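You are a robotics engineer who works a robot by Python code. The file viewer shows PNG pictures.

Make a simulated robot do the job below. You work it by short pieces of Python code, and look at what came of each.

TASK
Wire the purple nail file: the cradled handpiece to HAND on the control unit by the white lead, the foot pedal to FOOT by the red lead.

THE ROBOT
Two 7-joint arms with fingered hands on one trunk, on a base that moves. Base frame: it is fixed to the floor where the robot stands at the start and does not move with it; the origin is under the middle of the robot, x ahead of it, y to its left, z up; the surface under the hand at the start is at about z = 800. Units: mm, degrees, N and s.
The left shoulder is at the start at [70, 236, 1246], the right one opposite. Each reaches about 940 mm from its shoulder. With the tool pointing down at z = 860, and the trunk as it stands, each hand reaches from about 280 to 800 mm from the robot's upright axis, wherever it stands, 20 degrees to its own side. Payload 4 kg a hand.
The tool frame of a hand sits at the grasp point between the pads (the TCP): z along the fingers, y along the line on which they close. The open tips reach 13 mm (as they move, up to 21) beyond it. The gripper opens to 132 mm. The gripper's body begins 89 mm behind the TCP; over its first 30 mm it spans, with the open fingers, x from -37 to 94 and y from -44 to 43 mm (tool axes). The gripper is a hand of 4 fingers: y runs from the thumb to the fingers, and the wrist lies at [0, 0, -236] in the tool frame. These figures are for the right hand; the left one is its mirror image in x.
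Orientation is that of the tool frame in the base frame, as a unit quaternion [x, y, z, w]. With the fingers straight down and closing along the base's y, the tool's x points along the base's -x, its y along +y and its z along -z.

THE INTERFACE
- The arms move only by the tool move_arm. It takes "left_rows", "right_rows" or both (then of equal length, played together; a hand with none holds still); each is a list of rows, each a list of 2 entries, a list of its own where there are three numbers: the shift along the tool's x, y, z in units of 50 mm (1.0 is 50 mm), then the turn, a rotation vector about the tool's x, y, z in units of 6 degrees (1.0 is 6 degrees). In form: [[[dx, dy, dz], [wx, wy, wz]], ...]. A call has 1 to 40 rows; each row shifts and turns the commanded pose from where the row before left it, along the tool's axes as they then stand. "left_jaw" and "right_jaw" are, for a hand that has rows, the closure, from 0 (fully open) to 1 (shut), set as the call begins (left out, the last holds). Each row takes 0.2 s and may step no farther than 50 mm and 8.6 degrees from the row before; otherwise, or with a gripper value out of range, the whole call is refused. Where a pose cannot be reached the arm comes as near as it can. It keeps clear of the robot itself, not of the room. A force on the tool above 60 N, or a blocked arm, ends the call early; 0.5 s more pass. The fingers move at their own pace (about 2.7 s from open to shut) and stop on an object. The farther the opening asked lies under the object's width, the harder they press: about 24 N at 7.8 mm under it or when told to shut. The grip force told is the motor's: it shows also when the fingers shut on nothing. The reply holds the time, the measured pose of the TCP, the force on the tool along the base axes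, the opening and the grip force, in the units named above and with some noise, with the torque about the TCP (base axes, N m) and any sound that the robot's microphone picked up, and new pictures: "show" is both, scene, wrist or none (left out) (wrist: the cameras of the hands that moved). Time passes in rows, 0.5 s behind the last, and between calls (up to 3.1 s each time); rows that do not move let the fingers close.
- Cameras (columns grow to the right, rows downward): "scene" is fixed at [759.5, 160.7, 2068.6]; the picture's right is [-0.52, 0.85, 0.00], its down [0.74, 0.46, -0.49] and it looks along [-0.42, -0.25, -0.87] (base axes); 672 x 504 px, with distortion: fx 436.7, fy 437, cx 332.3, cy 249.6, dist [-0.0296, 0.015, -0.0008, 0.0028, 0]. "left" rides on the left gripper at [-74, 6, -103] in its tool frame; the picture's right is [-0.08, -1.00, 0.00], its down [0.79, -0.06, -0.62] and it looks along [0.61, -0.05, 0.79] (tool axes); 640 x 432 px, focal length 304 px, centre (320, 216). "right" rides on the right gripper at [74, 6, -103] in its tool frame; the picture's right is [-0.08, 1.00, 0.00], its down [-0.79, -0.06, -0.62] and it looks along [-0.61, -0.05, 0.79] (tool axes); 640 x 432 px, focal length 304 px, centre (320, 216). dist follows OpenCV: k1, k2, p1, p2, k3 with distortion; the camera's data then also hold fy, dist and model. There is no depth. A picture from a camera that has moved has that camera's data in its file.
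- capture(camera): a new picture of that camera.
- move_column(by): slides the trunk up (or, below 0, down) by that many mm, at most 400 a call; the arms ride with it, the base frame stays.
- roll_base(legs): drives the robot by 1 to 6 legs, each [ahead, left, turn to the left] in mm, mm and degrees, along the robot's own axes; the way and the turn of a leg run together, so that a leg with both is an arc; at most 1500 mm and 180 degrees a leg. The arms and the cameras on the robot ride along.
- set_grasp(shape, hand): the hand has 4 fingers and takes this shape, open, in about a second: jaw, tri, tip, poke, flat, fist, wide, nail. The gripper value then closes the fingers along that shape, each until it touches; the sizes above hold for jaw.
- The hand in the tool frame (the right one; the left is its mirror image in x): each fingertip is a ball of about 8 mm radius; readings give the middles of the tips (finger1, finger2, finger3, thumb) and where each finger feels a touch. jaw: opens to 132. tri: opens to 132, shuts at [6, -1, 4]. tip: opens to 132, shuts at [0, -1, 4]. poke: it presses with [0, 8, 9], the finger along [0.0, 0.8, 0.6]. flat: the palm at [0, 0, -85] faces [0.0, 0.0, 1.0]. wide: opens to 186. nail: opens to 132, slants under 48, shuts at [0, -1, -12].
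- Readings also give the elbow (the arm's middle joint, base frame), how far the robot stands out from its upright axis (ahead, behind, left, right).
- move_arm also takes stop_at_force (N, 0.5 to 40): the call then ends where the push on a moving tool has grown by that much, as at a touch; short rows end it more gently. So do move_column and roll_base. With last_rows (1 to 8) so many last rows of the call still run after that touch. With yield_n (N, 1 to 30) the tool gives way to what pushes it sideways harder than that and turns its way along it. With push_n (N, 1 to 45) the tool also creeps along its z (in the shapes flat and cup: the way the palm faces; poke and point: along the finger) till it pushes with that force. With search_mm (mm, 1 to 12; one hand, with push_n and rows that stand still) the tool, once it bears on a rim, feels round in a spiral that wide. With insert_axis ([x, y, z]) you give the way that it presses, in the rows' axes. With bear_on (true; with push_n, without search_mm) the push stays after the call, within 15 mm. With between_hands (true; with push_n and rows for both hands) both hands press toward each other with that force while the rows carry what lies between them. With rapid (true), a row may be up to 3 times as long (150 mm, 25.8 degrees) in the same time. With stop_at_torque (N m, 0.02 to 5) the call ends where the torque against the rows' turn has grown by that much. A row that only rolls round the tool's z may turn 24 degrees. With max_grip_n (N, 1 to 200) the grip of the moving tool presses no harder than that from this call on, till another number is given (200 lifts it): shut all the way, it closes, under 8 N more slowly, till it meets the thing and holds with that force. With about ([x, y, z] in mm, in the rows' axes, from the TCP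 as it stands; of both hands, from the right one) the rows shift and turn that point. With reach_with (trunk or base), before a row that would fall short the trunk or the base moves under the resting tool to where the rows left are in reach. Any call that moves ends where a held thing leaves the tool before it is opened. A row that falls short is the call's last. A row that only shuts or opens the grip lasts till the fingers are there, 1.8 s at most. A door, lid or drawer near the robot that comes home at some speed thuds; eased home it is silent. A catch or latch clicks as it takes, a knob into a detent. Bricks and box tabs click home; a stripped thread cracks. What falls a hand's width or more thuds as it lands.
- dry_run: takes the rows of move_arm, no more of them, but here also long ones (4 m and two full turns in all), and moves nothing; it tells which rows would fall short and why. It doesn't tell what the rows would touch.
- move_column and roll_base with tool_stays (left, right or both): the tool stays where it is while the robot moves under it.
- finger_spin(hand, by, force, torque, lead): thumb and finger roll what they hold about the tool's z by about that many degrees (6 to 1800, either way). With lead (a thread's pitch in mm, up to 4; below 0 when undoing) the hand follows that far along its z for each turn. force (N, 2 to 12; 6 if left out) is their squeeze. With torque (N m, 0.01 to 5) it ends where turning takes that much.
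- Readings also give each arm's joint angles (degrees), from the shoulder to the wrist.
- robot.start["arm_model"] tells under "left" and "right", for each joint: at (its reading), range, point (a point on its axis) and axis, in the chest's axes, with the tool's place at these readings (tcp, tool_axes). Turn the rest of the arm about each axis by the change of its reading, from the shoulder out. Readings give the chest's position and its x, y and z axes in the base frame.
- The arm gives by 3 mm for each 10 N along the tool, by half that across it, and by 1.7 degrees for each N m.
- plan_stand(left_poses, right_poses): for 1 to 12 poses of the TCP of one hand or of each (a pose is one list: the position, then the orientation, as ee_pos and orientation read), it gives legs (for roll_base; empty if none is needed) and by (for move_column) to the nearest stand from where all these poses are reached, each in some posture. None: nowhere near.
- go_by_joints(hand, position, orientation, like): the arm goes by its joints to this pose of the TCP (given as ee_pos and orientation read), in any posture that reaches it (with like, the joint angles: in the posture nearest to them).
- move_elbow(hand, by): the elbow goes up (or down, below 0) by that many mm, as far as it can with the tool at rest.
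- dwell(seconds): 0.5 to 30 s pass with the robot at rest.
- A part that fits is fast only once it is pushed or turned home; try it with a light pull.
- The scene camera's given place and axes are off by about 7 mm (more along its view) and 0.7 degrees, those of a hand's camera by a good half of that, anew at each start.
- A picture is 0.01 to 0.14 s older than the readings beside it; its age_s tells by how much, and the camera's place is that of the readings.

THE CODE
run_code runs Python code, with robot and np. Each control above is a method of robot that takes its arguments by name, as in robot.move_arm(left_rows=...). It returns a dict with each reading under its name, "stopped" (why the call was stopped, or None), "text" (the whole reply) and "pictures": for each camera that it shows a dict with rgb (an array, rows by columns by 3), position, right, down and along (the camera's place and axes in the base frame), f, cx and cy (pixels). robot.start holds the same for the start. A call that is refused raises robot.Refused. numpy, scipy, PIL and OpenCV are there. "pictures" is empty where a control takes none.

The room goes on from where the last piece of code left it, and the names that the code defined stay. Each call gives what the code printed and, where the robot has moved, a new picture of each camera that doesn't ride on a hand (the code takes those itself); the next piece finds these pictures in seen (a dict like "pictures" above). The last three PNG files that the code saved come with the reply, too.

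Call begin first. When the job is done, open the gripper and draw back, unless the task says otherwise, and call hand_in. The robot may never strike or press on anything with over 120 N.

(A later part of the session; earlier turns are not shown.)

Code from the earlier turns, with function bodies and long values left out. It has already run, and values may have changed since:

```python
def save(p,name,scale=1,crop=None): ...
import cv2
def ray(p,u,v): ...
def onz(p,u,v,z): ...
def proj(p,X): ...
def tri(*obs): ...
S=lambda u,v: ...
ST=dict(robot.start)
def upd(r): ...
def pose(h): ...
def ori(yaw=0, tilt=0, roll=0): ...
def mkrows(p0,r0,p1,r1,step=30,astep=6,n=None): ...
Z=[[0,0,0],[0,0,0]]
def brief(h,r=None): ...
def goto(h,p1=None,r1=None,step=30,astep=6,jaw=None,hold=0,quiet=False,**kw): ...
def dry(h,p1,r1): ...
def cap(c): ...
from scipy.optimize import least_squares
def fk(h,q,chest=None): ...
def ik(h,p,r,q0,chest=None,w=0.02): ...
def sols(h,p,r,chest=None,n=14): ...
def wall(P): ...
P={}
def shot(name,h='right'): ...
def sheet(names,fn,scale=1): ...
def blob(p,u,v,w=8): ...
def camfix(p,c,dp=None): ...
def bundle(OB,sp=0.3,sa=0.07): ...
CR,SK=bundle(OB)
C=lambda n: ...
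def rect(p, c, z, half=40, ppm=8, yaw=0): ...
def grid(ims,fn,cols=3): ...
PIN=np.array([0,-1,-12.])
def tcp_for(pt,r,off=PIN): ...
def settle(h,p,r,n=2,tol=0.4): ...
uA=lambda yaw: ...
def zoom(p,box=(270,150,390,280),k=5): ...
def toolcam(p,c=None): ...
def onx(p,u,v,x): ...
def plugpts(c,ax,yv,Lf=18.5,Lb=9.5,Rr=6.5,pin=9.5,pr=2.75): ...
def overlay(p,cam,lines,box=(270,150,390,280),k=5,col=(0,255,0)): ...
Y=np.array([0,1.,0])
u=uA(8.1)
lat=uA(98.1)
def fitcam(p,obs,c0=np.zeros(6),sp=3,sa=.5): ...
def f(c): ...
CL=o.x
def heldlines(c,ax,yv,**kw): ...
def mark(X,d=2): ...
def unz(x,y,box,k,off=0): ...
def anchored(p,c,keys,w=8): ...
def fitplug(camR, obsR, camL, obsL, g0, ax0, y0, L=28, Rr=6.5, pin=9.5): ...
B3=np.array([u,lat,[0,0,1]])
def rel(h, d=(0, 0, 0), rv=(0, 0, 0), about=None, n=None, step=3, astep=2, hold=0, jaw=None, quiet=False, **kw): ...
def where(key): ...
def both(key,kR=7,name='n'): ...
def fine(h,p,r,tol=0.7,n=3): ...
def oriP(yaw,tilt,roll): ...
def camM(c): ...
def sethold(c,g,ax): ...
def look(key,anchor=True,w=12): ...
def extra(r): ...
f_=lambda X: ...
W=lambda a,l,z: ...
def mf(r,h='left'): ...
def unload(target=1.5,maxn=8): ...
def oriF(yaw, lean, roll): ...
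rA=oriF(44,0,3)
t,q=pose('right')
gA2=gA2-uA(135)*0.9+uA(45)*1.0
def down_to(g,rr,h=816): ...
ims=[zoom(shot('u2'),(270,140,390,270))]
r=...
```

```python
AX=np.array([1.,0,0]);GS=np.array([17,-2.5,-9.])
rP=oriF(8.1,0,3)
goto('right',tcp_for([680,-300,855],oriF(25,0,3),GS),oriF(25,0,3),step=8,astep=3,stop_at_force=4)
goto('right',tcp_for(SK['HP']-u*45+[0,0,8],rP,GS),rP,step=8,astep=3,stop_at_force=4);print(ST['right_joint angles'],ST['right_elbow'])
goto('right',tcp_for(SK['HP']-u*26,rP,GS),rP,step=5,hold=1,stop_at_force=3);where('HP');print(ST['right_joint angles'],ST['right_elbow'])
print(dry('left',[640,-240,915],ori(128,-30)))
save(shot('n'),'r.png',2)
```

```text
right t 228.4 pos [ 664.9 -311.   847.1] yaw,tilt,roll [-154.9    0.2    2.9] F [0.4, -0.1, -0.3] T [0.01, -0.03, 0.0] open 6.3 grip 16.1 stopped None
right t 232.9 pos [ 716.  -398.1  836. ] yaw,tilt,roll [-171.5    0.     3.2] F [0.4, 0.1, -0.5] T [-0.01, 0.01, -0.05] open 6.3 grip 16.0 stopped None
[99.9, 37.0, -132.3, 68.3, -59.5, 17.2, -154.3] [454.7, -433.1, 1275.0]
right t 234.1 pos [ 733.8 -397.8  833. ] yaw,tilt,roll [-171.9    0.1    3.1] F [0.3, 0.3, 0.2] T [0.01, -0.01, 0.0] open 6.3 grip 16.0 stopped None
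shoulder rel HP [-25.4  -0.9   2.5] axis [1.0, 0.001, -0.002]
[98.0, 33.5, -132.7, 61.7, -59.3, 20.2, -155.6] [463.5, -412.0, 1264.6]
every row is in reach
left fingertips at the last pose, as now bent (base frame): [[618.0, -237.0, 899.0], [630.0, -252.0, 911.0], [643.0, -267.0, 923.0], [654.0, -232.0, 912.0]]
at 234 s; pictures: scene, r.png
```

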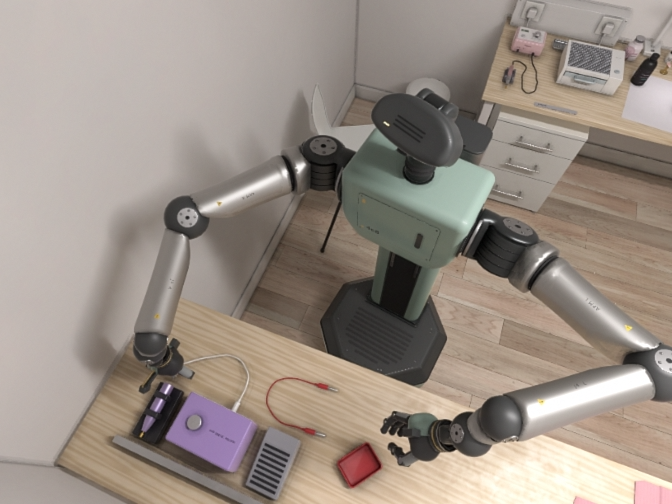

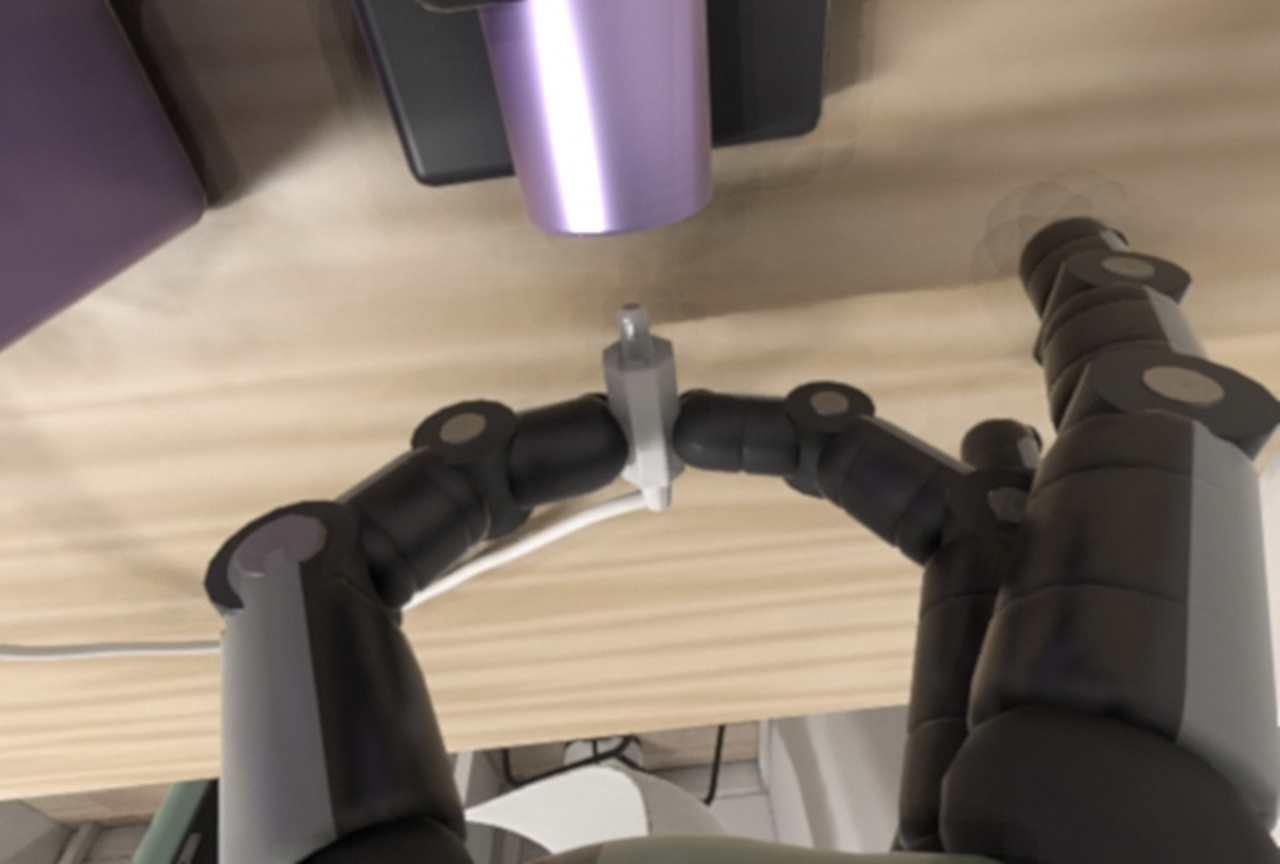

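```python
goto('left',[590,-100,980],ori(128,-30),step=25,jaw=0.0)
goto('left',[635,-250,905],ori(130,-33),step=15,hold=2,stop_at_force=5);print(ST['left_joint angles'],ST['left_elbow']);brief('right')
both('HP');save(P['Ln'],'l.png',2)
```

```text
left t 237.3 pos [ 589.7 -100.8  980.9] yaw,tilt,roll [127.8 -30.    0.1] F [0.6, 0.1, -0.1] T [-0.04, -0.02, 0.01] open 131.8 grip 0.0 stopped None
left t 244.8 pos [ 636.8 -245.8  906.8] yaw,tilt,roll [130.4 -33.1  -0.1] F [-0.2, 0.0, -0.4] T [-0.02, 0.02, -0.03] open 131.8 grip 0.1 stopped None
[96.1, -8.4, -110.8, 82.7, -44.2, -13.6, 40.2] [495.3, 150.1, 1269.6]
right t 244.8 pos [ 733.9 -398.6  831.8] yaw,tilt,roll [-172.    -0.     3.1] F [-0.2, 0.1, -0.2] T [-0.04, 0.02, 0.0] open 6.3 grip 16.1 stopped None
boxL (np.int64(252), np.int64(161), np.int64(372), np.int64(281))
at 245 s; pictures: scene, B.png, l.png
```

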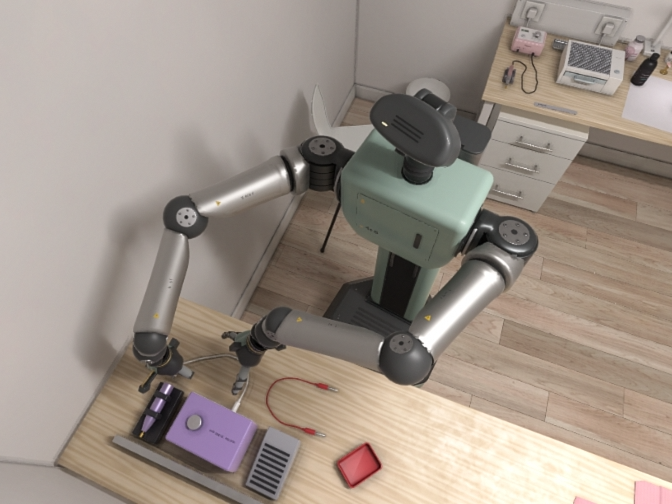

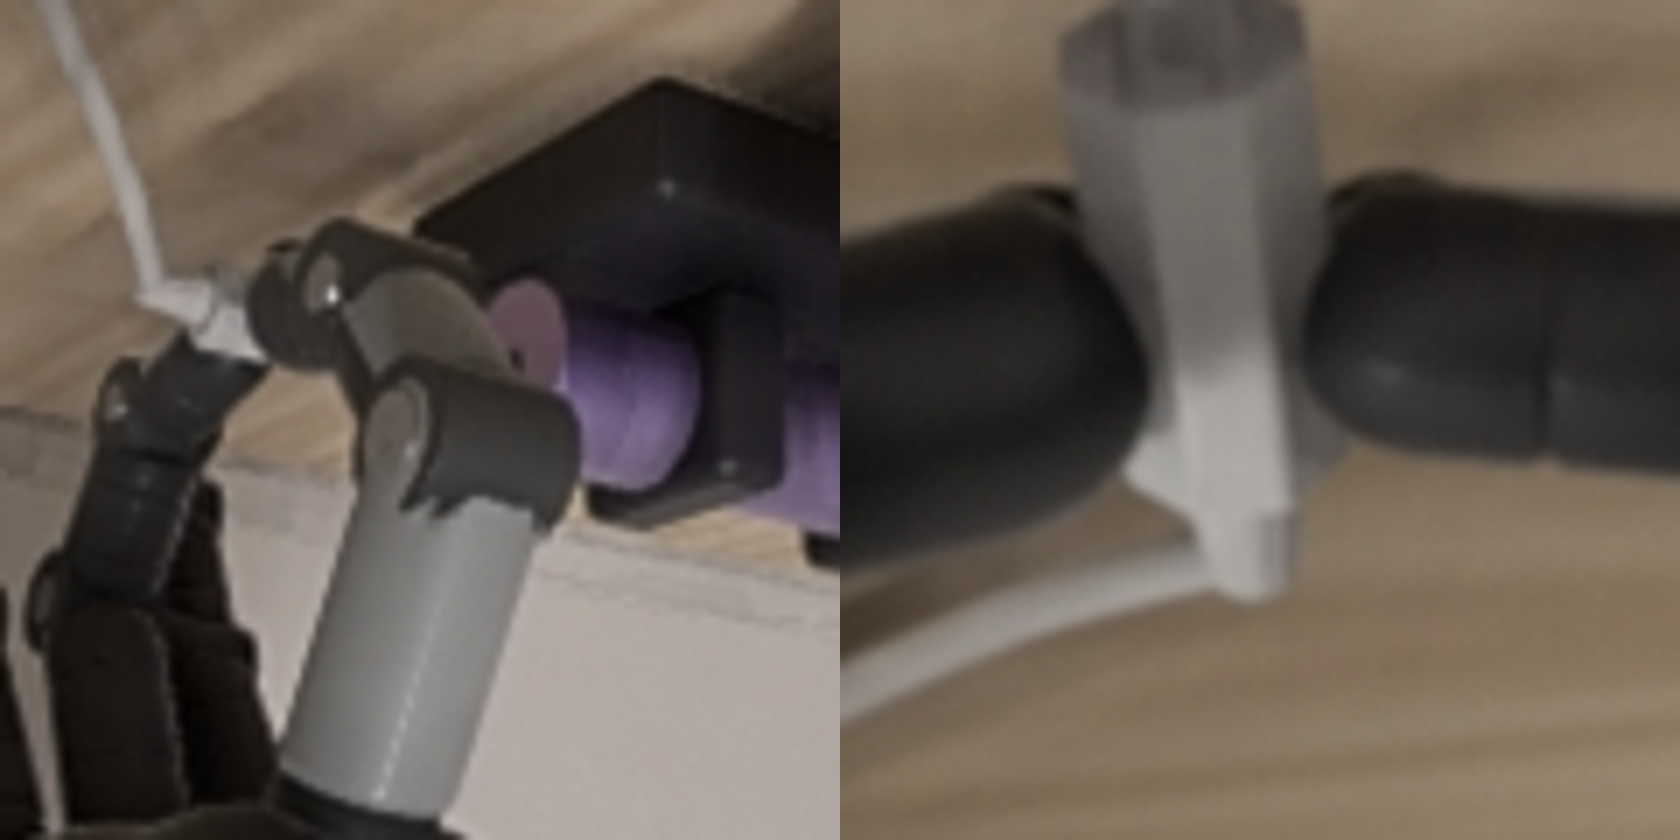

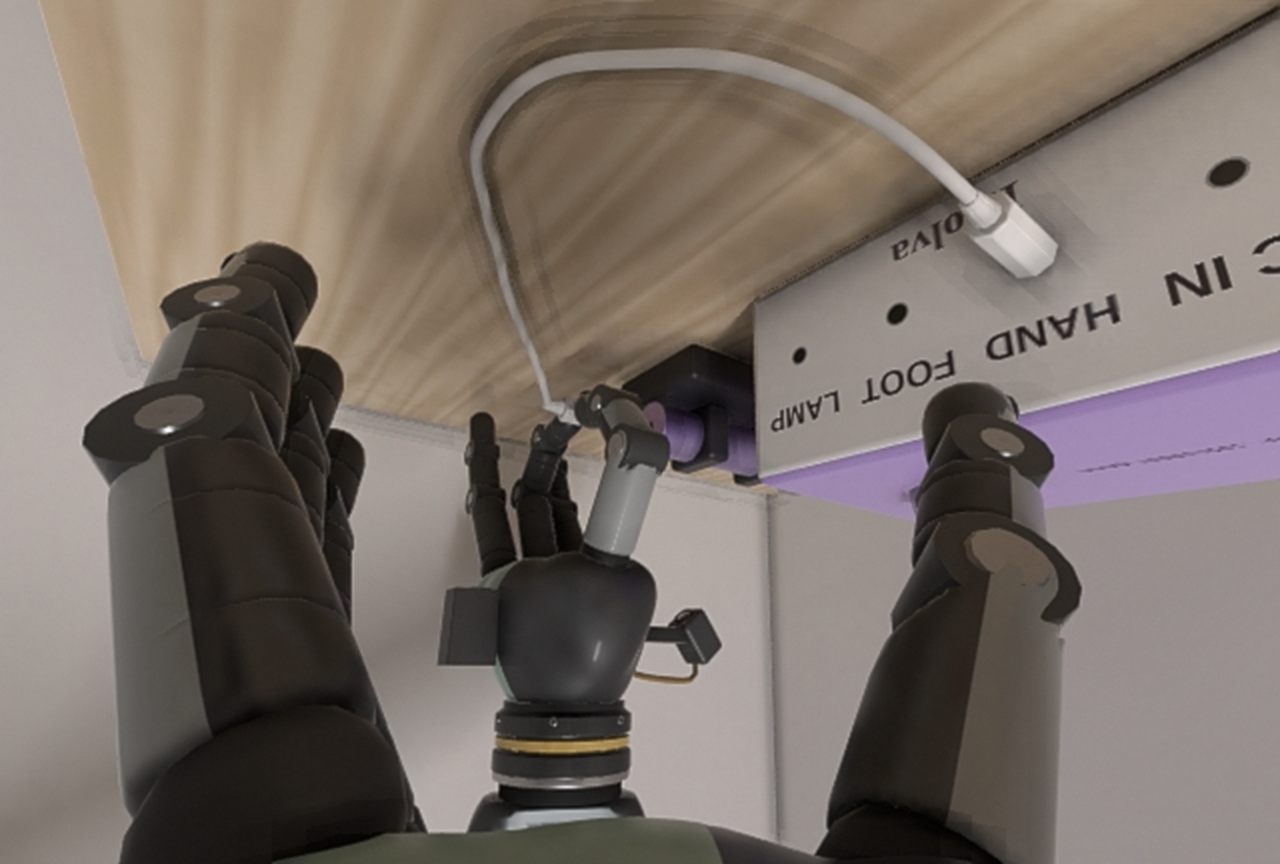

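```python
t,r=pose('right')
Ls=plugpts(t+r.apply(GS),r.apply(AX),r.apply(Y),Lf=0,Lb=28,Rr=6.4)+mark(SK['HP'])
circ=lambda c,R:[c+R*(np.cos(a)*lat+np.sin(a)*np.array([0,0,1])) for a in np.linspace(0,2*np.pi,49)]
Ls+=[circ(SK['HP'],14.5)]
grid([zoom(P['n'],(245,95,385,265),6),overlay(P['n'],C('n'),Ls,(245,95,385,265),6)],'A.png',2)
grid([zoom(P['Ln'],(265,180,345,240),11),overlay(P['Ln'],camfix(P['Ln'],CL),Ls,(265,180,345,240),11)],'B.png',2)
grid([overlay(P['c'],C('c'),[circ(SK['HP'],14.5)],(262,160,322,220),10)],'C.png',1)
```

```text
at 245 s; pictures: A.png, B.png, C.png
```

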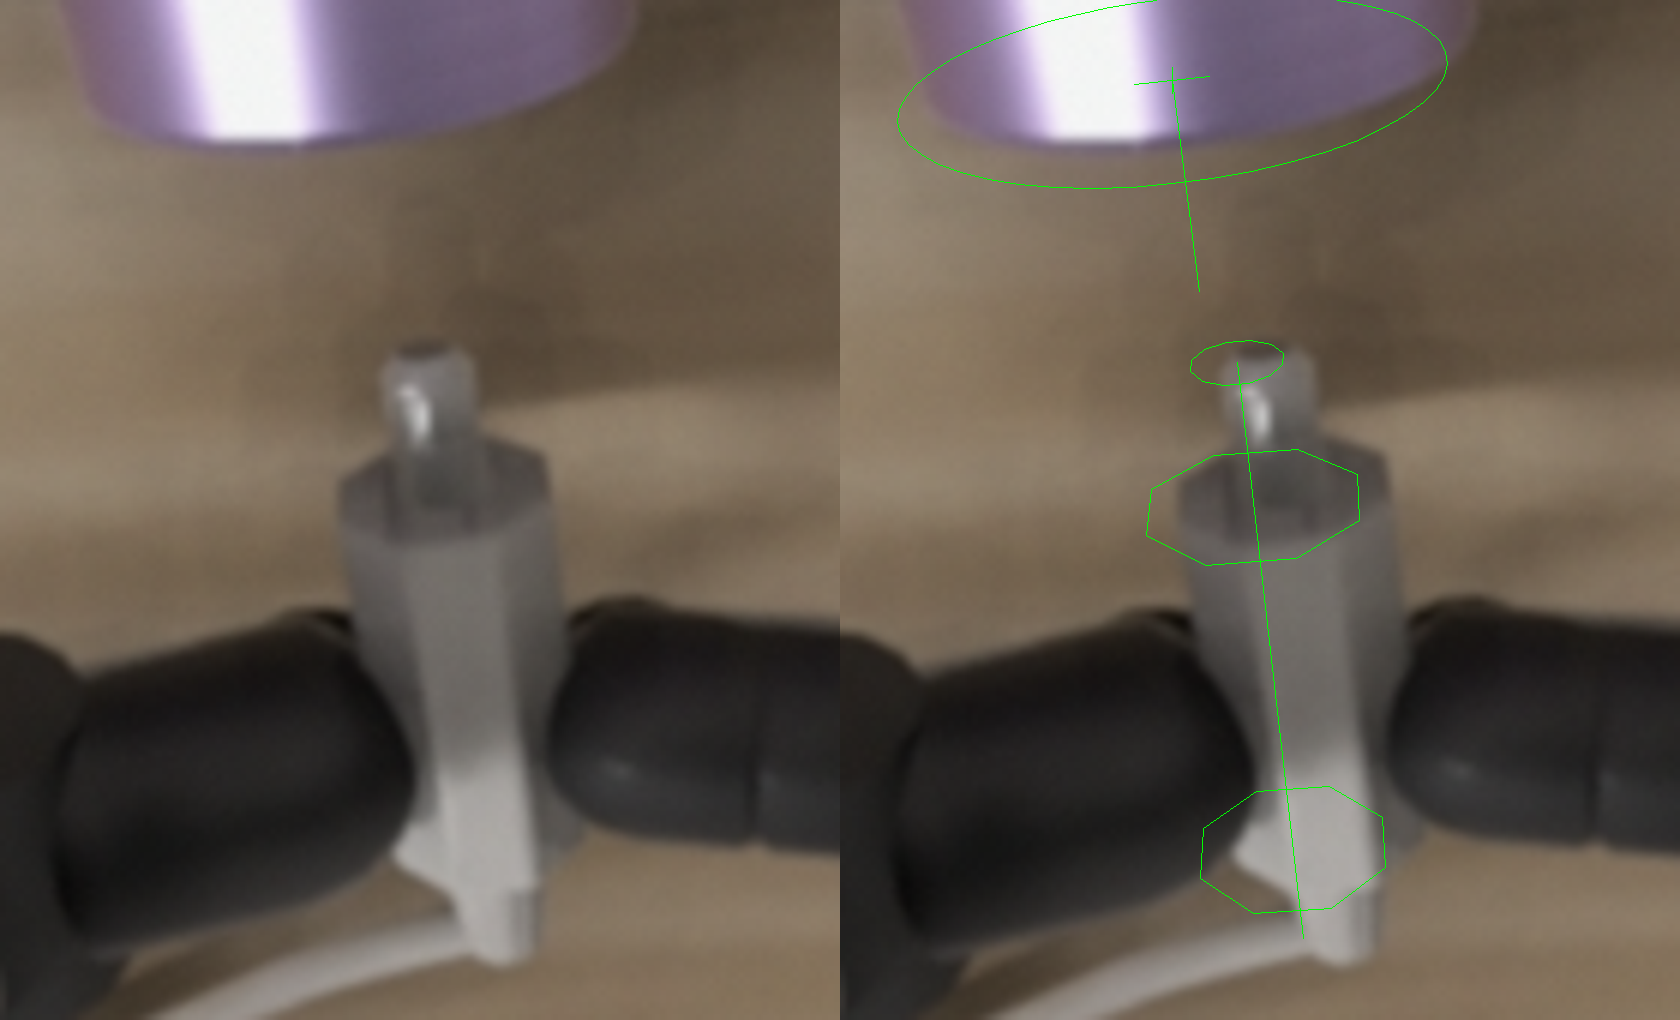

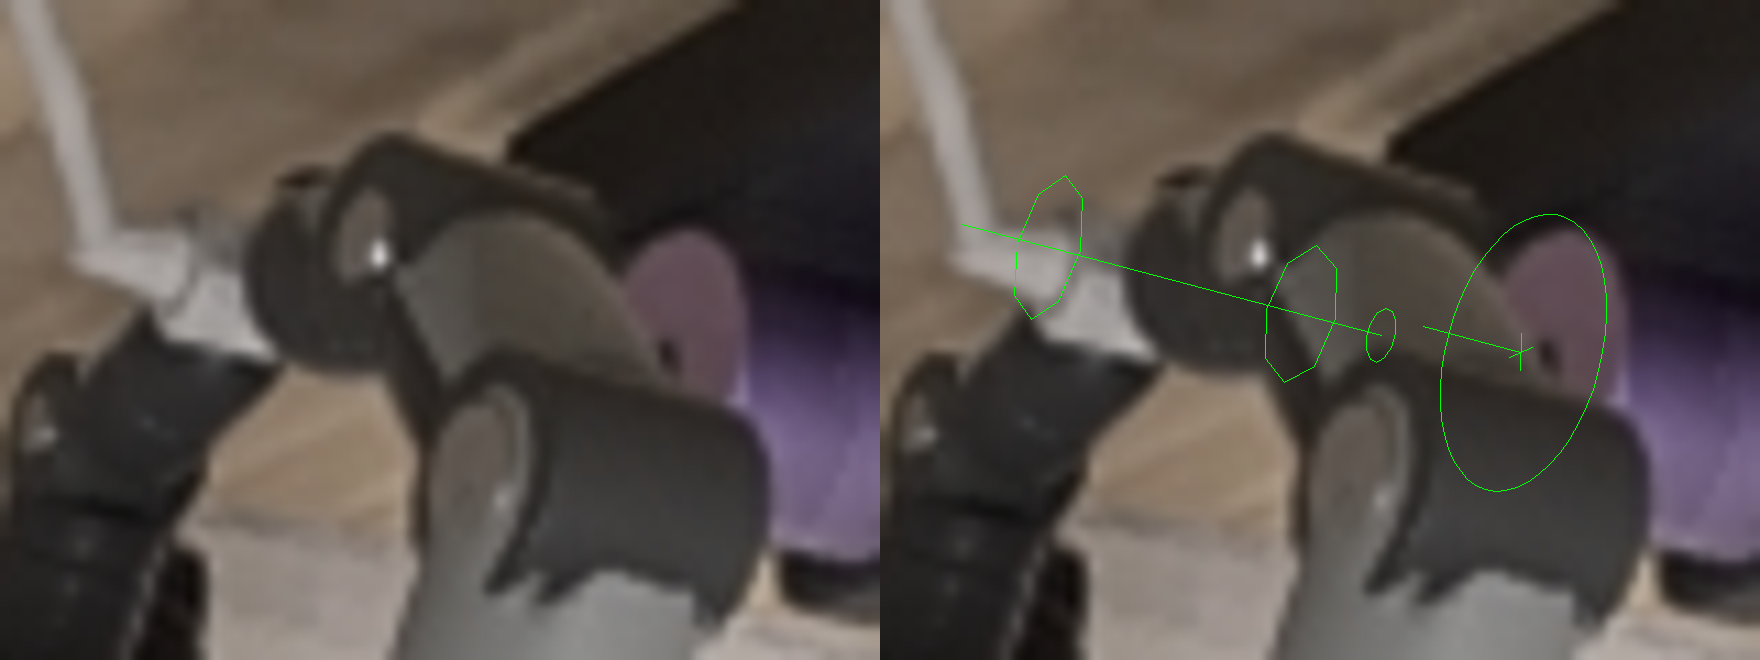

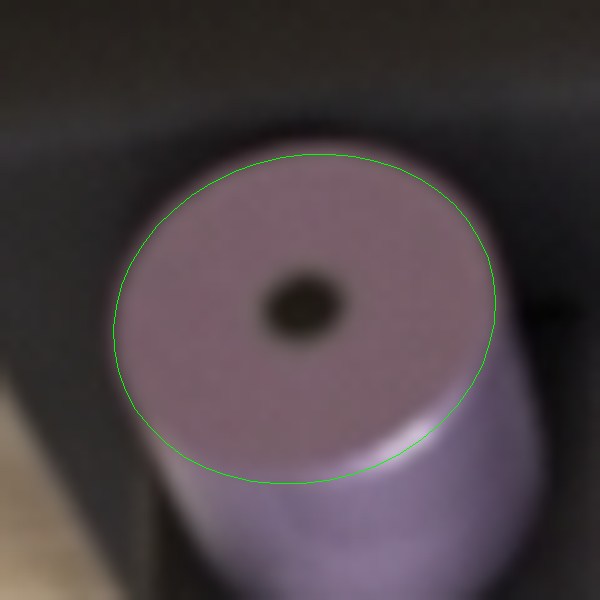

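```python
def rim_anchor(p,c,pts,R=14.9,key='HP',sp=1.5):
    ang=np.linspace(0,2*np.pi,721);ring=SK[key]+R*(np.cos(ang)[:,None]*lat+np.sin(ang)[:,None]*np.array([0,0,1.]))
    def f(x):
        q=camfix(p,x);X=ring-q['position'];w=X@q['along'];uv=np.c_[q['cx']+q['f']*(X@q['right'])/w,q['cy']+q['f']*(X@q['down'])/w]
        cen=uv.mean(0);res=[]
        for a in pts:
            i=np.argmin(np.linalg.norm(uv[:-1]-a,axis=1));tg=uv[i+1]-uv[i];n=np.array([tg[1],-tg[0]])/np.linalg.norm(tg)
            res.append((a-uv[i])@n/.4)
        return np.r_[res,(x-c)[:3]/sp,(x-c)[3:]/.12]
    o=least_squares(f,c+0.01,diff_step=None,x_scale=1);print('rim',np.round(o.x-c,2).tolist(),np.round(o.fun[:len(pts)]*.4,2).tolist());return camfix(p,o.x)
bR=(245,95);bL=(265,180)
cR=rim_anchor(P['n'],CR,[unz(*v,bR,6) for v in [(90,105),(125,135),(190,149),(260,151),(340,146),(420,134),(500,112),(570,82),(620,48),(636,15)]])
cL=rim_anchor(P['Ln'],CL,[unz(*v,bL,11) for v in [(630,265),(660,237),(690,229),(722,245),(742,290),(747,330),(738,390)]],sp=2)
oR={k:unz(*v,bR,6) for k,v in dict(f0=(338,523),f1=(400,547),f2=(490,535),f3=(552,500),f4=(546,457),f5=(487,436),f7=(340,483),b0=(392,856),b1=(456,893),b2=(538,888),b3=(583,843)).items()}
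oL={'b':unz(190,272,bL,11)}
t,r=pose('right')
g,ax,y,z=fitplug(cR,oR,cL,oL,t+r.apply(GS),r.apply(AX),-r.apply(Y)*-1 if False else -r.apply(Y),Rr=6.38)
print('shoulder rel socket',B3@(g-SK['HP']),'axis',np.round(B3@ax,3).tolist(),'tool',r.inv().apply(g-t),np.round(r.inv().apply(ax),3).tolist())
Ls=plugpts(g,ax,y,Lf=0,Lb=28,Rr=6.4)+mark(SK['HP'])+[circ(SK['HP'],14.9)]
print('z dir',z)
grid([overlay(P['n'],cR,Ls,(245,95,385,265),6)],'A.png',1);grid([overlay(P['Ln'],cL,Ls,(265,180,345,240),11)],'B.png',1)
```

```text
rim [-0.94, 2.04, -0.48, -0.07, -0.08, 0.1] [1.09, -0.76, -0.83, -0.47, -0.22, -0.05, 0.39, 0.8, 0.5, -0.59]
rim [-1.57, -1.78, -0.18, 0.04, -0.04, -0.0] [-0.27, -0.03, 0.07, 0.06, -0.08, -0.0, -0.11]
fit [-1.44, -0.9, -0.09, 1.21, 2.38, 1.38, 26.87, 6.54] sd [0.32, 0.08, 0.51, 0.72, 0.92, 0.29, 0.26, 0.08] rms 1.04
shoulder rel socket [-27.   -2.4   1.3] axis [0.999, 0.023, -0.038] tool [15.4 -1.8 -8.9] [0.999, -0.027, 0.036]
z dir [0. 0. 1.]
at 245 s; pictures: A.png, B.png
```

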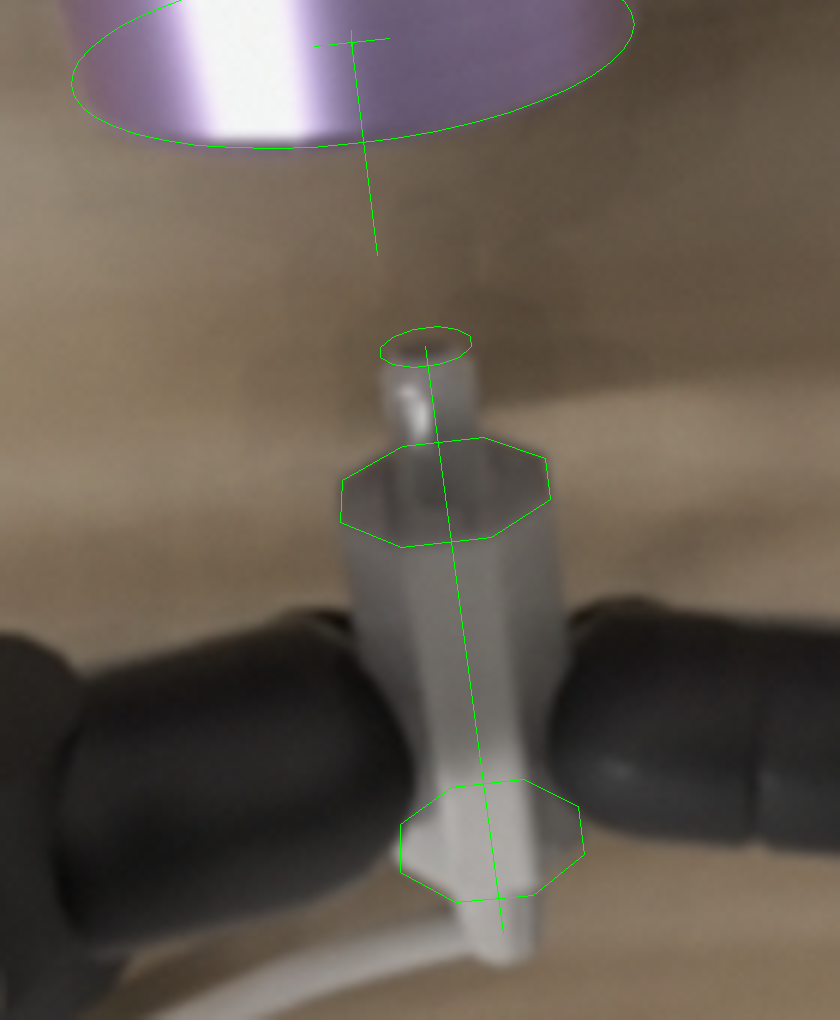

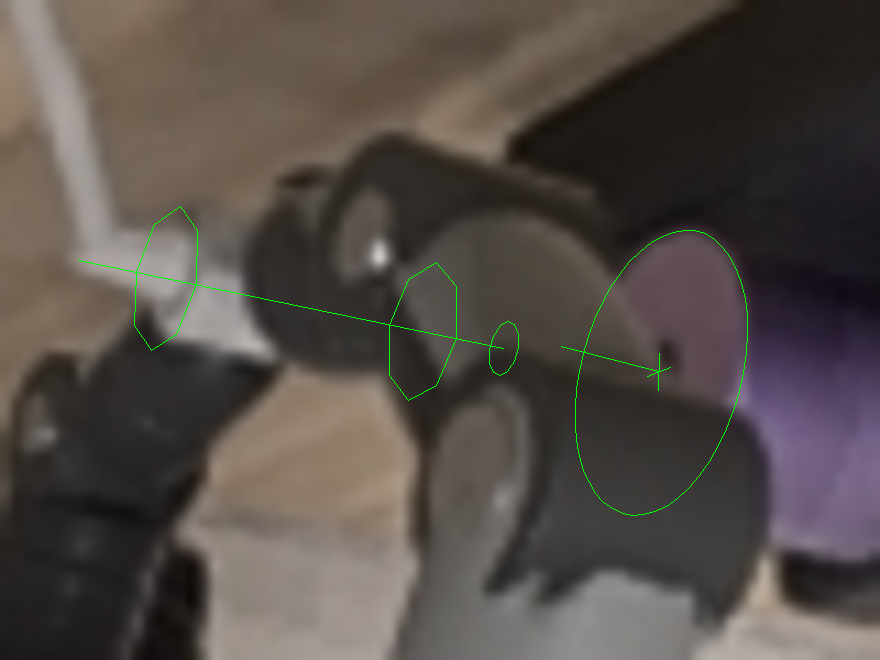

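```python
GS=np.array([15.6,-2.0,-9.0]);AX=np.array([1,-0.025,0.])
sethold(cR,g+np.array([0,0,0.6]),ax+np.array([0,0,0.03]))
rel('right',u*10+lat*2.4+[0,0,-2.0],[0,0,-1.3],about=GS,hold=2,stop_at_force=3);where('HP');look('HP',False)
shot('Ln','left')
grid([zoom(P['n'],(245,115,385,265),6)],'A.png',1);grid([zoom(P['Ln'],(265,180,345,240),11)],'B.png',1)
```

```text
right t 247.1 pos [ 742.6 -395.1  829.6] yaw,tilt,roll [-173.3   -0.2    2.7] F [-0.6, 0.8, 0.0] T [-0.02, -0.03, 0.02] open 6.3 grip 16.1 stopped None
shoulder rel HP [-17.7  -0.4  -0.7] axis [1.0, -0.0, 0.002]
by camera: shoulder [-15.3   0.9  -1.6] axis [0.999, 0.003, -0.004]
at 247 s; pictures: scene, A.png, B.png
```

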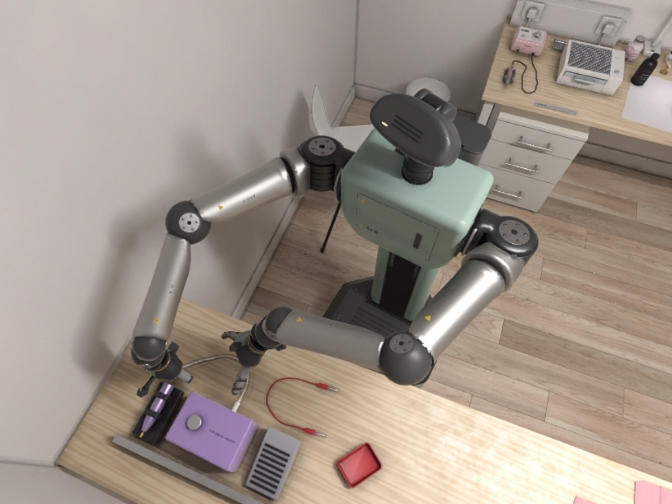

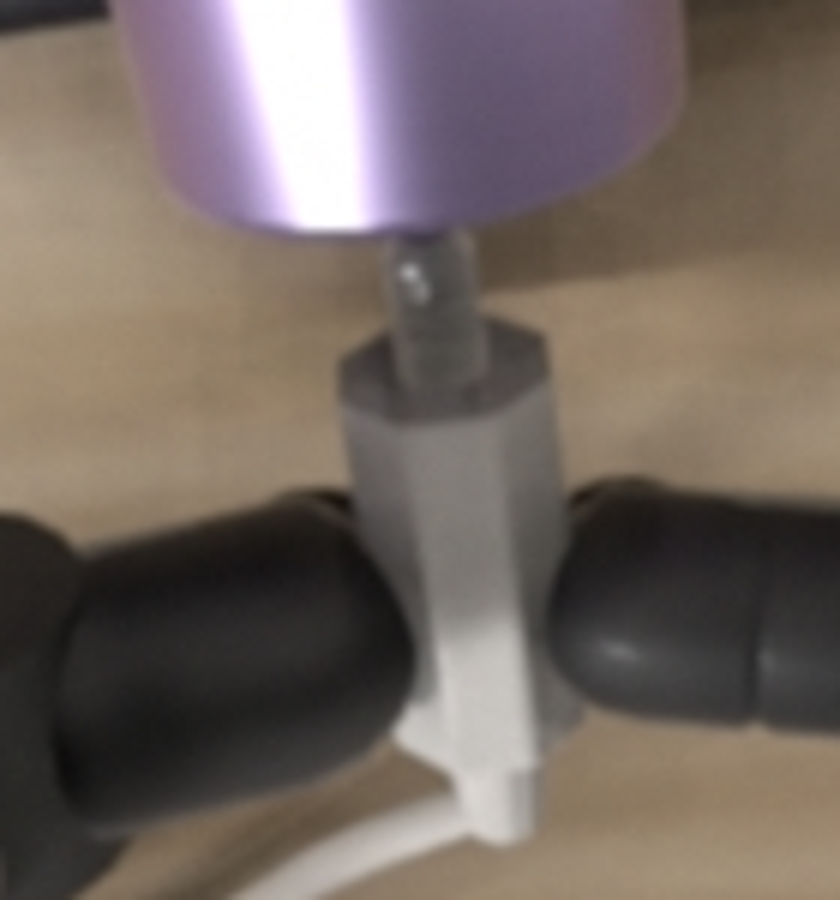

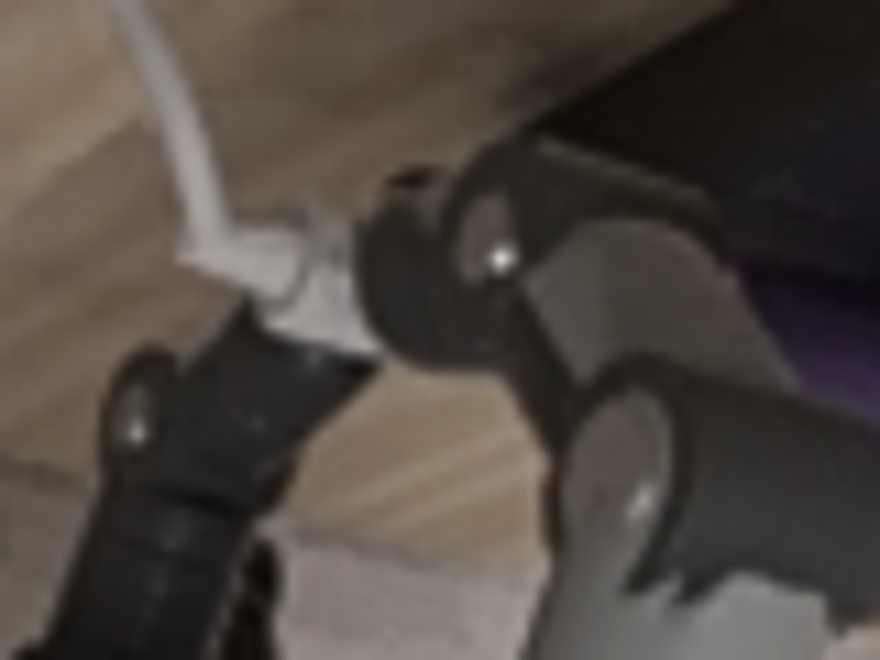

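```python
def hp_view():
    shot('n');shot('Ln','left')
    grid([zoom(P['n'],(245,115,385,265),5)],'A.png',1);grid([zoom(P['Ln'],(265,160,405,260),7)],'B.png',1)
r=rel('right',u*14-lat*0.3,step=1,hold=3,stop_at_force=2.5);where('HP');extra(r);hp_view()
```

```text
right t 250.2 pos [ 752.2 -393.6  829.9] yaw,tilt,roll [-173.3   -0.2    2.7] F [-0.4, -0.6, 1.2] T [0.0, -0.04, -0.01] open 6.3 grip 16.0 stopped stopped in row 13 (right hand): the force on the tool changed by as much as was asked; the commanded pose now lies on the row's line, as far along as the tool got
shoulder rel HP [-8.  -0.3 -0.4] axis [1.0, -0.0, 0.002]
['right_touch: [-, [0.7, 4.0, -10.6], -, [0.3, -8.6, -12.1]]']
at 250 s; pictures: scene, A.png, B.png
```

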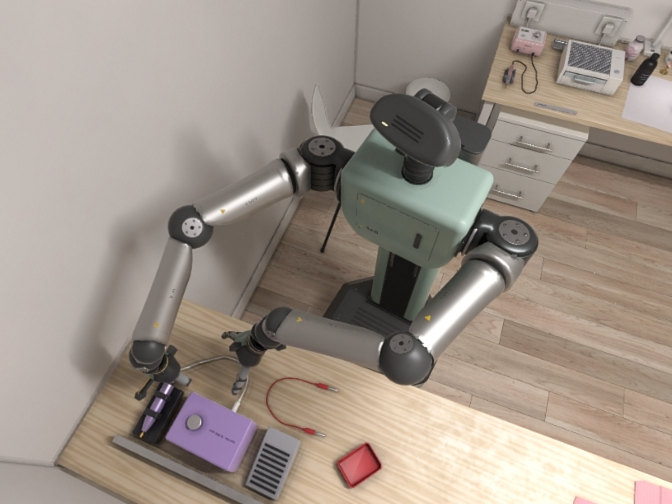

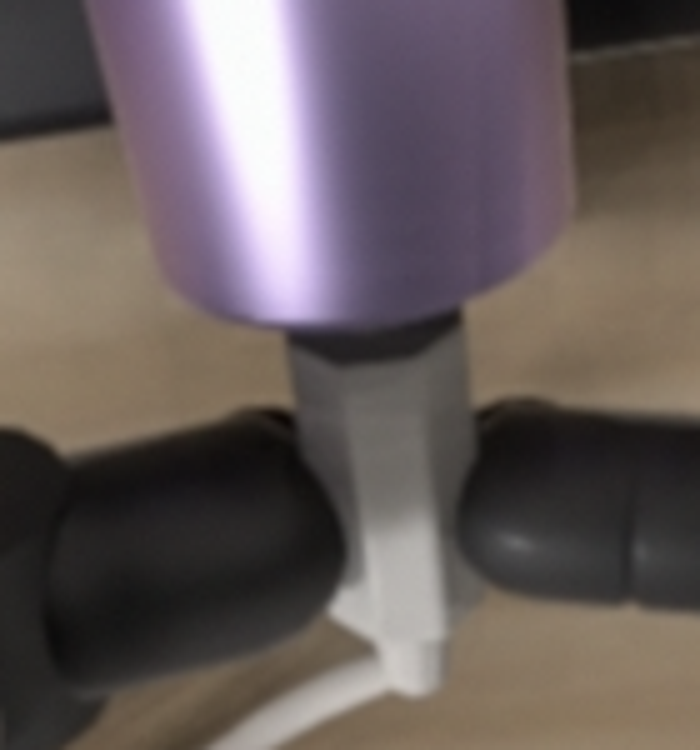

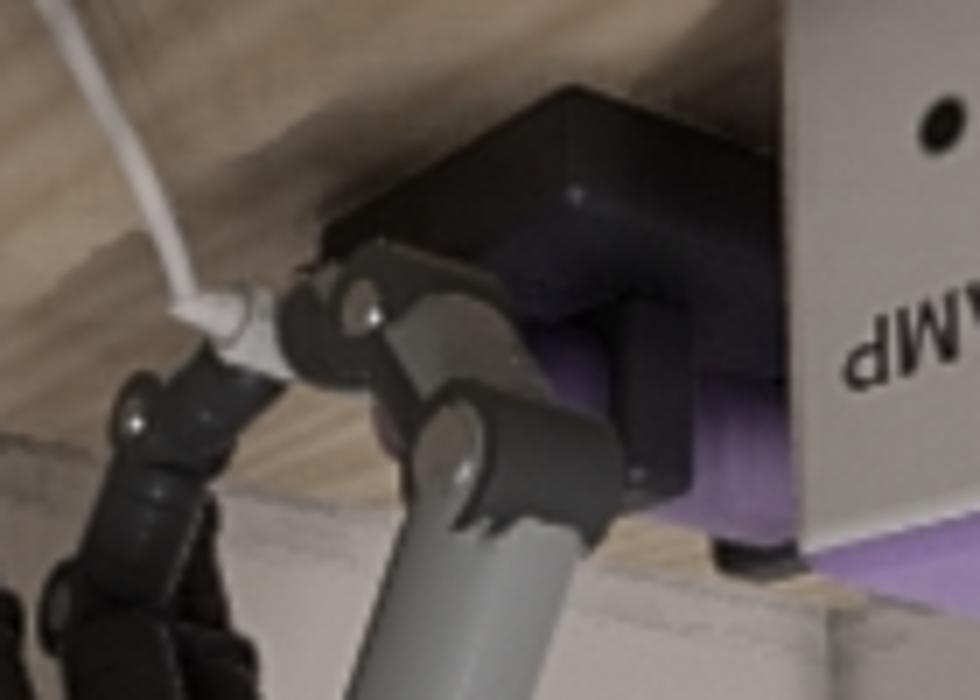

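```python
for i in range(2):
    r=rel('right',u*2.5+[0,0,0.6 if i==0 else 0],step=0.7,hold=3,stop_at_force=8);where('HP');extra(r)
hp_view()
```

```text
right t 251.7 pos [ 752.6 -393.3  830.8] yaw,tilt,roll [-173.3   -0.2    2.7] F [-3.9, -1.5, 0.8] T [0.02, -0.08, 0.04] open 6.3 grip 16.3 stopped None
shoulder rel HP [-7.5 -0.   0.5] axis [1.0, -0.0, 0.002]
['right_mean force: [-3.86, -0.68, 0.23]', 'right_touch: [-, [0.5, 4.1, -11.3], -, [0.1, -7.9, -12.0]]']
right t 253.3 pos [ 754.3 -393.5  830.8] yaw,tilt,roll [-173.3   -0.1    2.6] F [-6.0, 0.0, 0.5] T [0.05, -0.05, -0.01] open 6.3 grip 16.0 stopped None
shoulder rel HP [-5.9 -0.5  0.4] axis [1.0, -0.0, 0.0]
['right_mean force: [-5.53, -0.84, 0.34]', 'right_touch: [-, [-0.1, 3.9, -10.7], -, [-0.6, -7.9, -12.9]]']
at 253 s; pictures: scene, A.png, B.png
```

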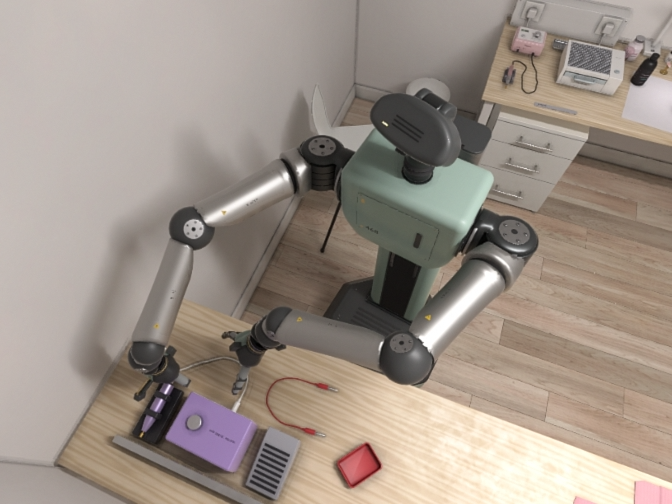

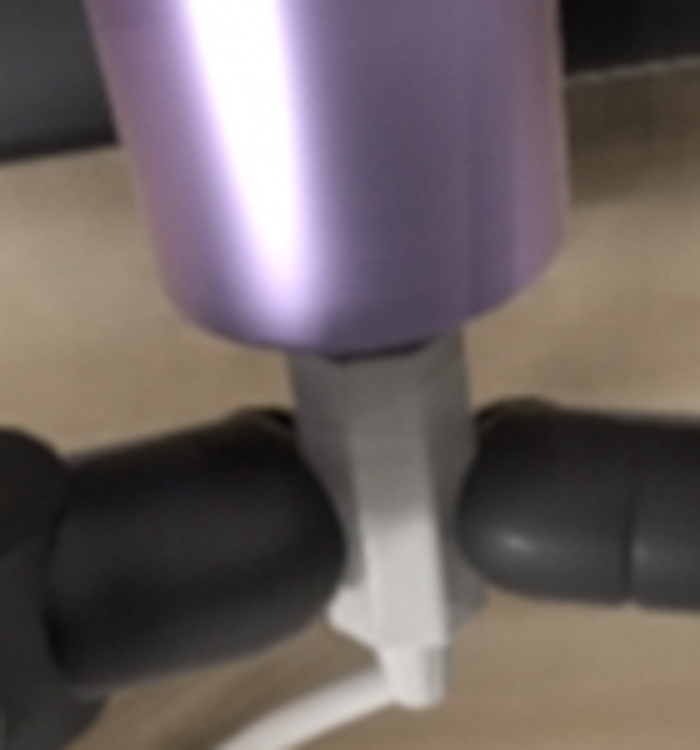

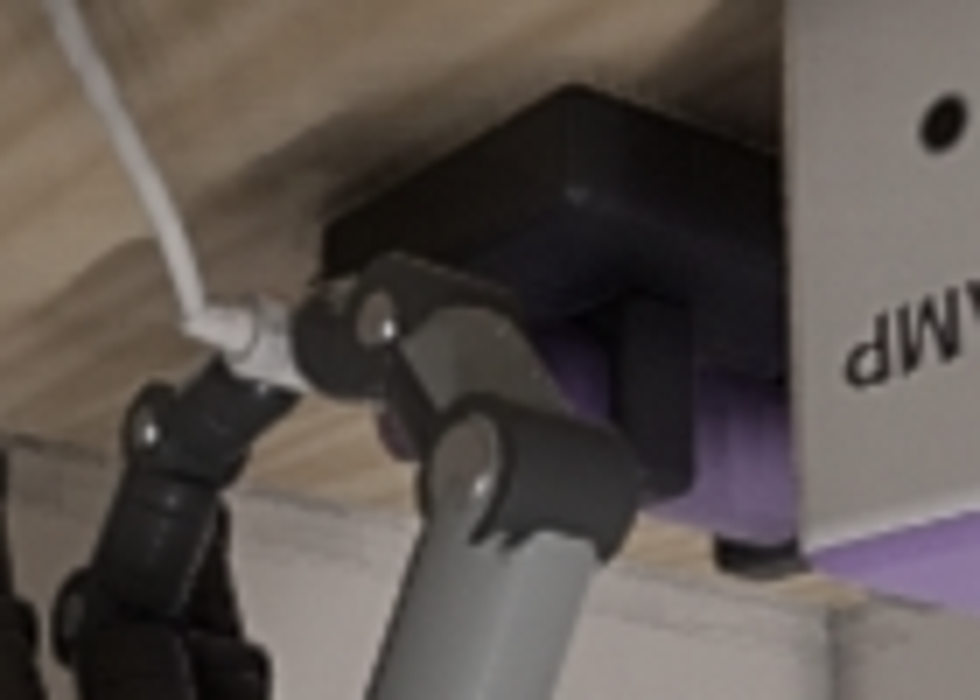

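```python
ims=[];imsL=[]
for i in range(4):
    r=rel('right',u*2.5+[0,0,-0.4 if i==0 else 0],step=0.7,hold=3,stop_at_force=8);where('HP');extra(r)
    ims.append(zoom(shot('n'),(255,135,385,265),4));imsL.append(zoom(cap('left'),(265,150,395,280),4))
    if 'heard' in r['text'] or r['stopped'] or r['right_mean force'][0]<-16: break
grid(ims+imsL,'A.png',len(ims))
```

```text
right t 254.9 pos [ 756.2 -393.4  831.8] yaw,tilt,roll [-173.3   -0.2    2.7] F [-7.7, -0.9, 1.9] T [0.03, -0.08, -0.03] open 6.3 grip 16.7 stopped None
shoulder rel HP [-4.  -0.6  1.5] axis [1.0, -0.0, 0.002]
['right_mean force: [-7.61, -0.86, 0.37]', 'right_touch: [-, [-0.6, 3.6, -11.1], -, [-0.2, -7.8, -11.2]]']
right t 256.5 pos [ 760.1 -393.   828.9] yaw,tilt,roll [-173.1    0.1    2.8] F [-8.5, -0.8, 1.1] T [-0.02, -0.11, 0.06] open 6.2 grip 15.5 stopped None
shoulder rel HP [-0.  -0.7 -1.5] axis [1.0, 0.004, -0.002]
['right_mean force: [-8.3, -0.89, 1.29]', 'right_touch: [-, [0.0, 4.5, -9.9], -, [-0.6, -8.6, -12.2]]']
right t 258.1 pos [ 763.7 -392.   829.1] yaw,tilt,roll [-173.3   -0.1    2.8] F [-4.8, -0.4, 1.4] T [0.0, -0.06, 0.01] open 6.2 grip 15.9 stopped None
shoulder rel HP [ 3.6 -0.3 -1.3] axis [1.0, -0.0, 0.0]
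['right_mean force: [-4.93, -0.38, 1.41]', 'right_touch: [-, [-0.5, 4.8, -10.9], -, [0.0, -8.7, -11.9]]']
right t 259.7 pos [ 763.1 -393.4  830.6] yaw,tilt,roll [-173.3    0.     2.8] F [-6.2, -1.1, 0.8] T [-0.01, -0.05, -0.01] open 6.2 grip 16.3 stopped None
shoulder rel HP [ 2.9 -1.6  0.2] axis [1.0, -0.0, -0.002]
['right_mean force: [-5.75, -0.86, 0.69]', 'right_touch: [-, [-0.5, 4.4, -11.3], -, [0.1, -8.7, -12.2]]']
at 260 s; pictures: scene
```

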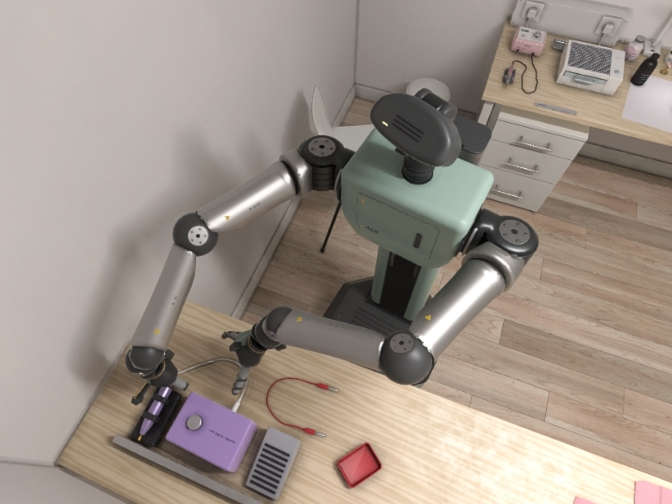

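```python
grid([cv2.resize(m,(440,440)) for m in ims+imsL],'A.png',4);save(seen['scene'],'s.png',5,(100,350,330,504))
```

```text
at 260 s; pictures: A.png, s.png
```

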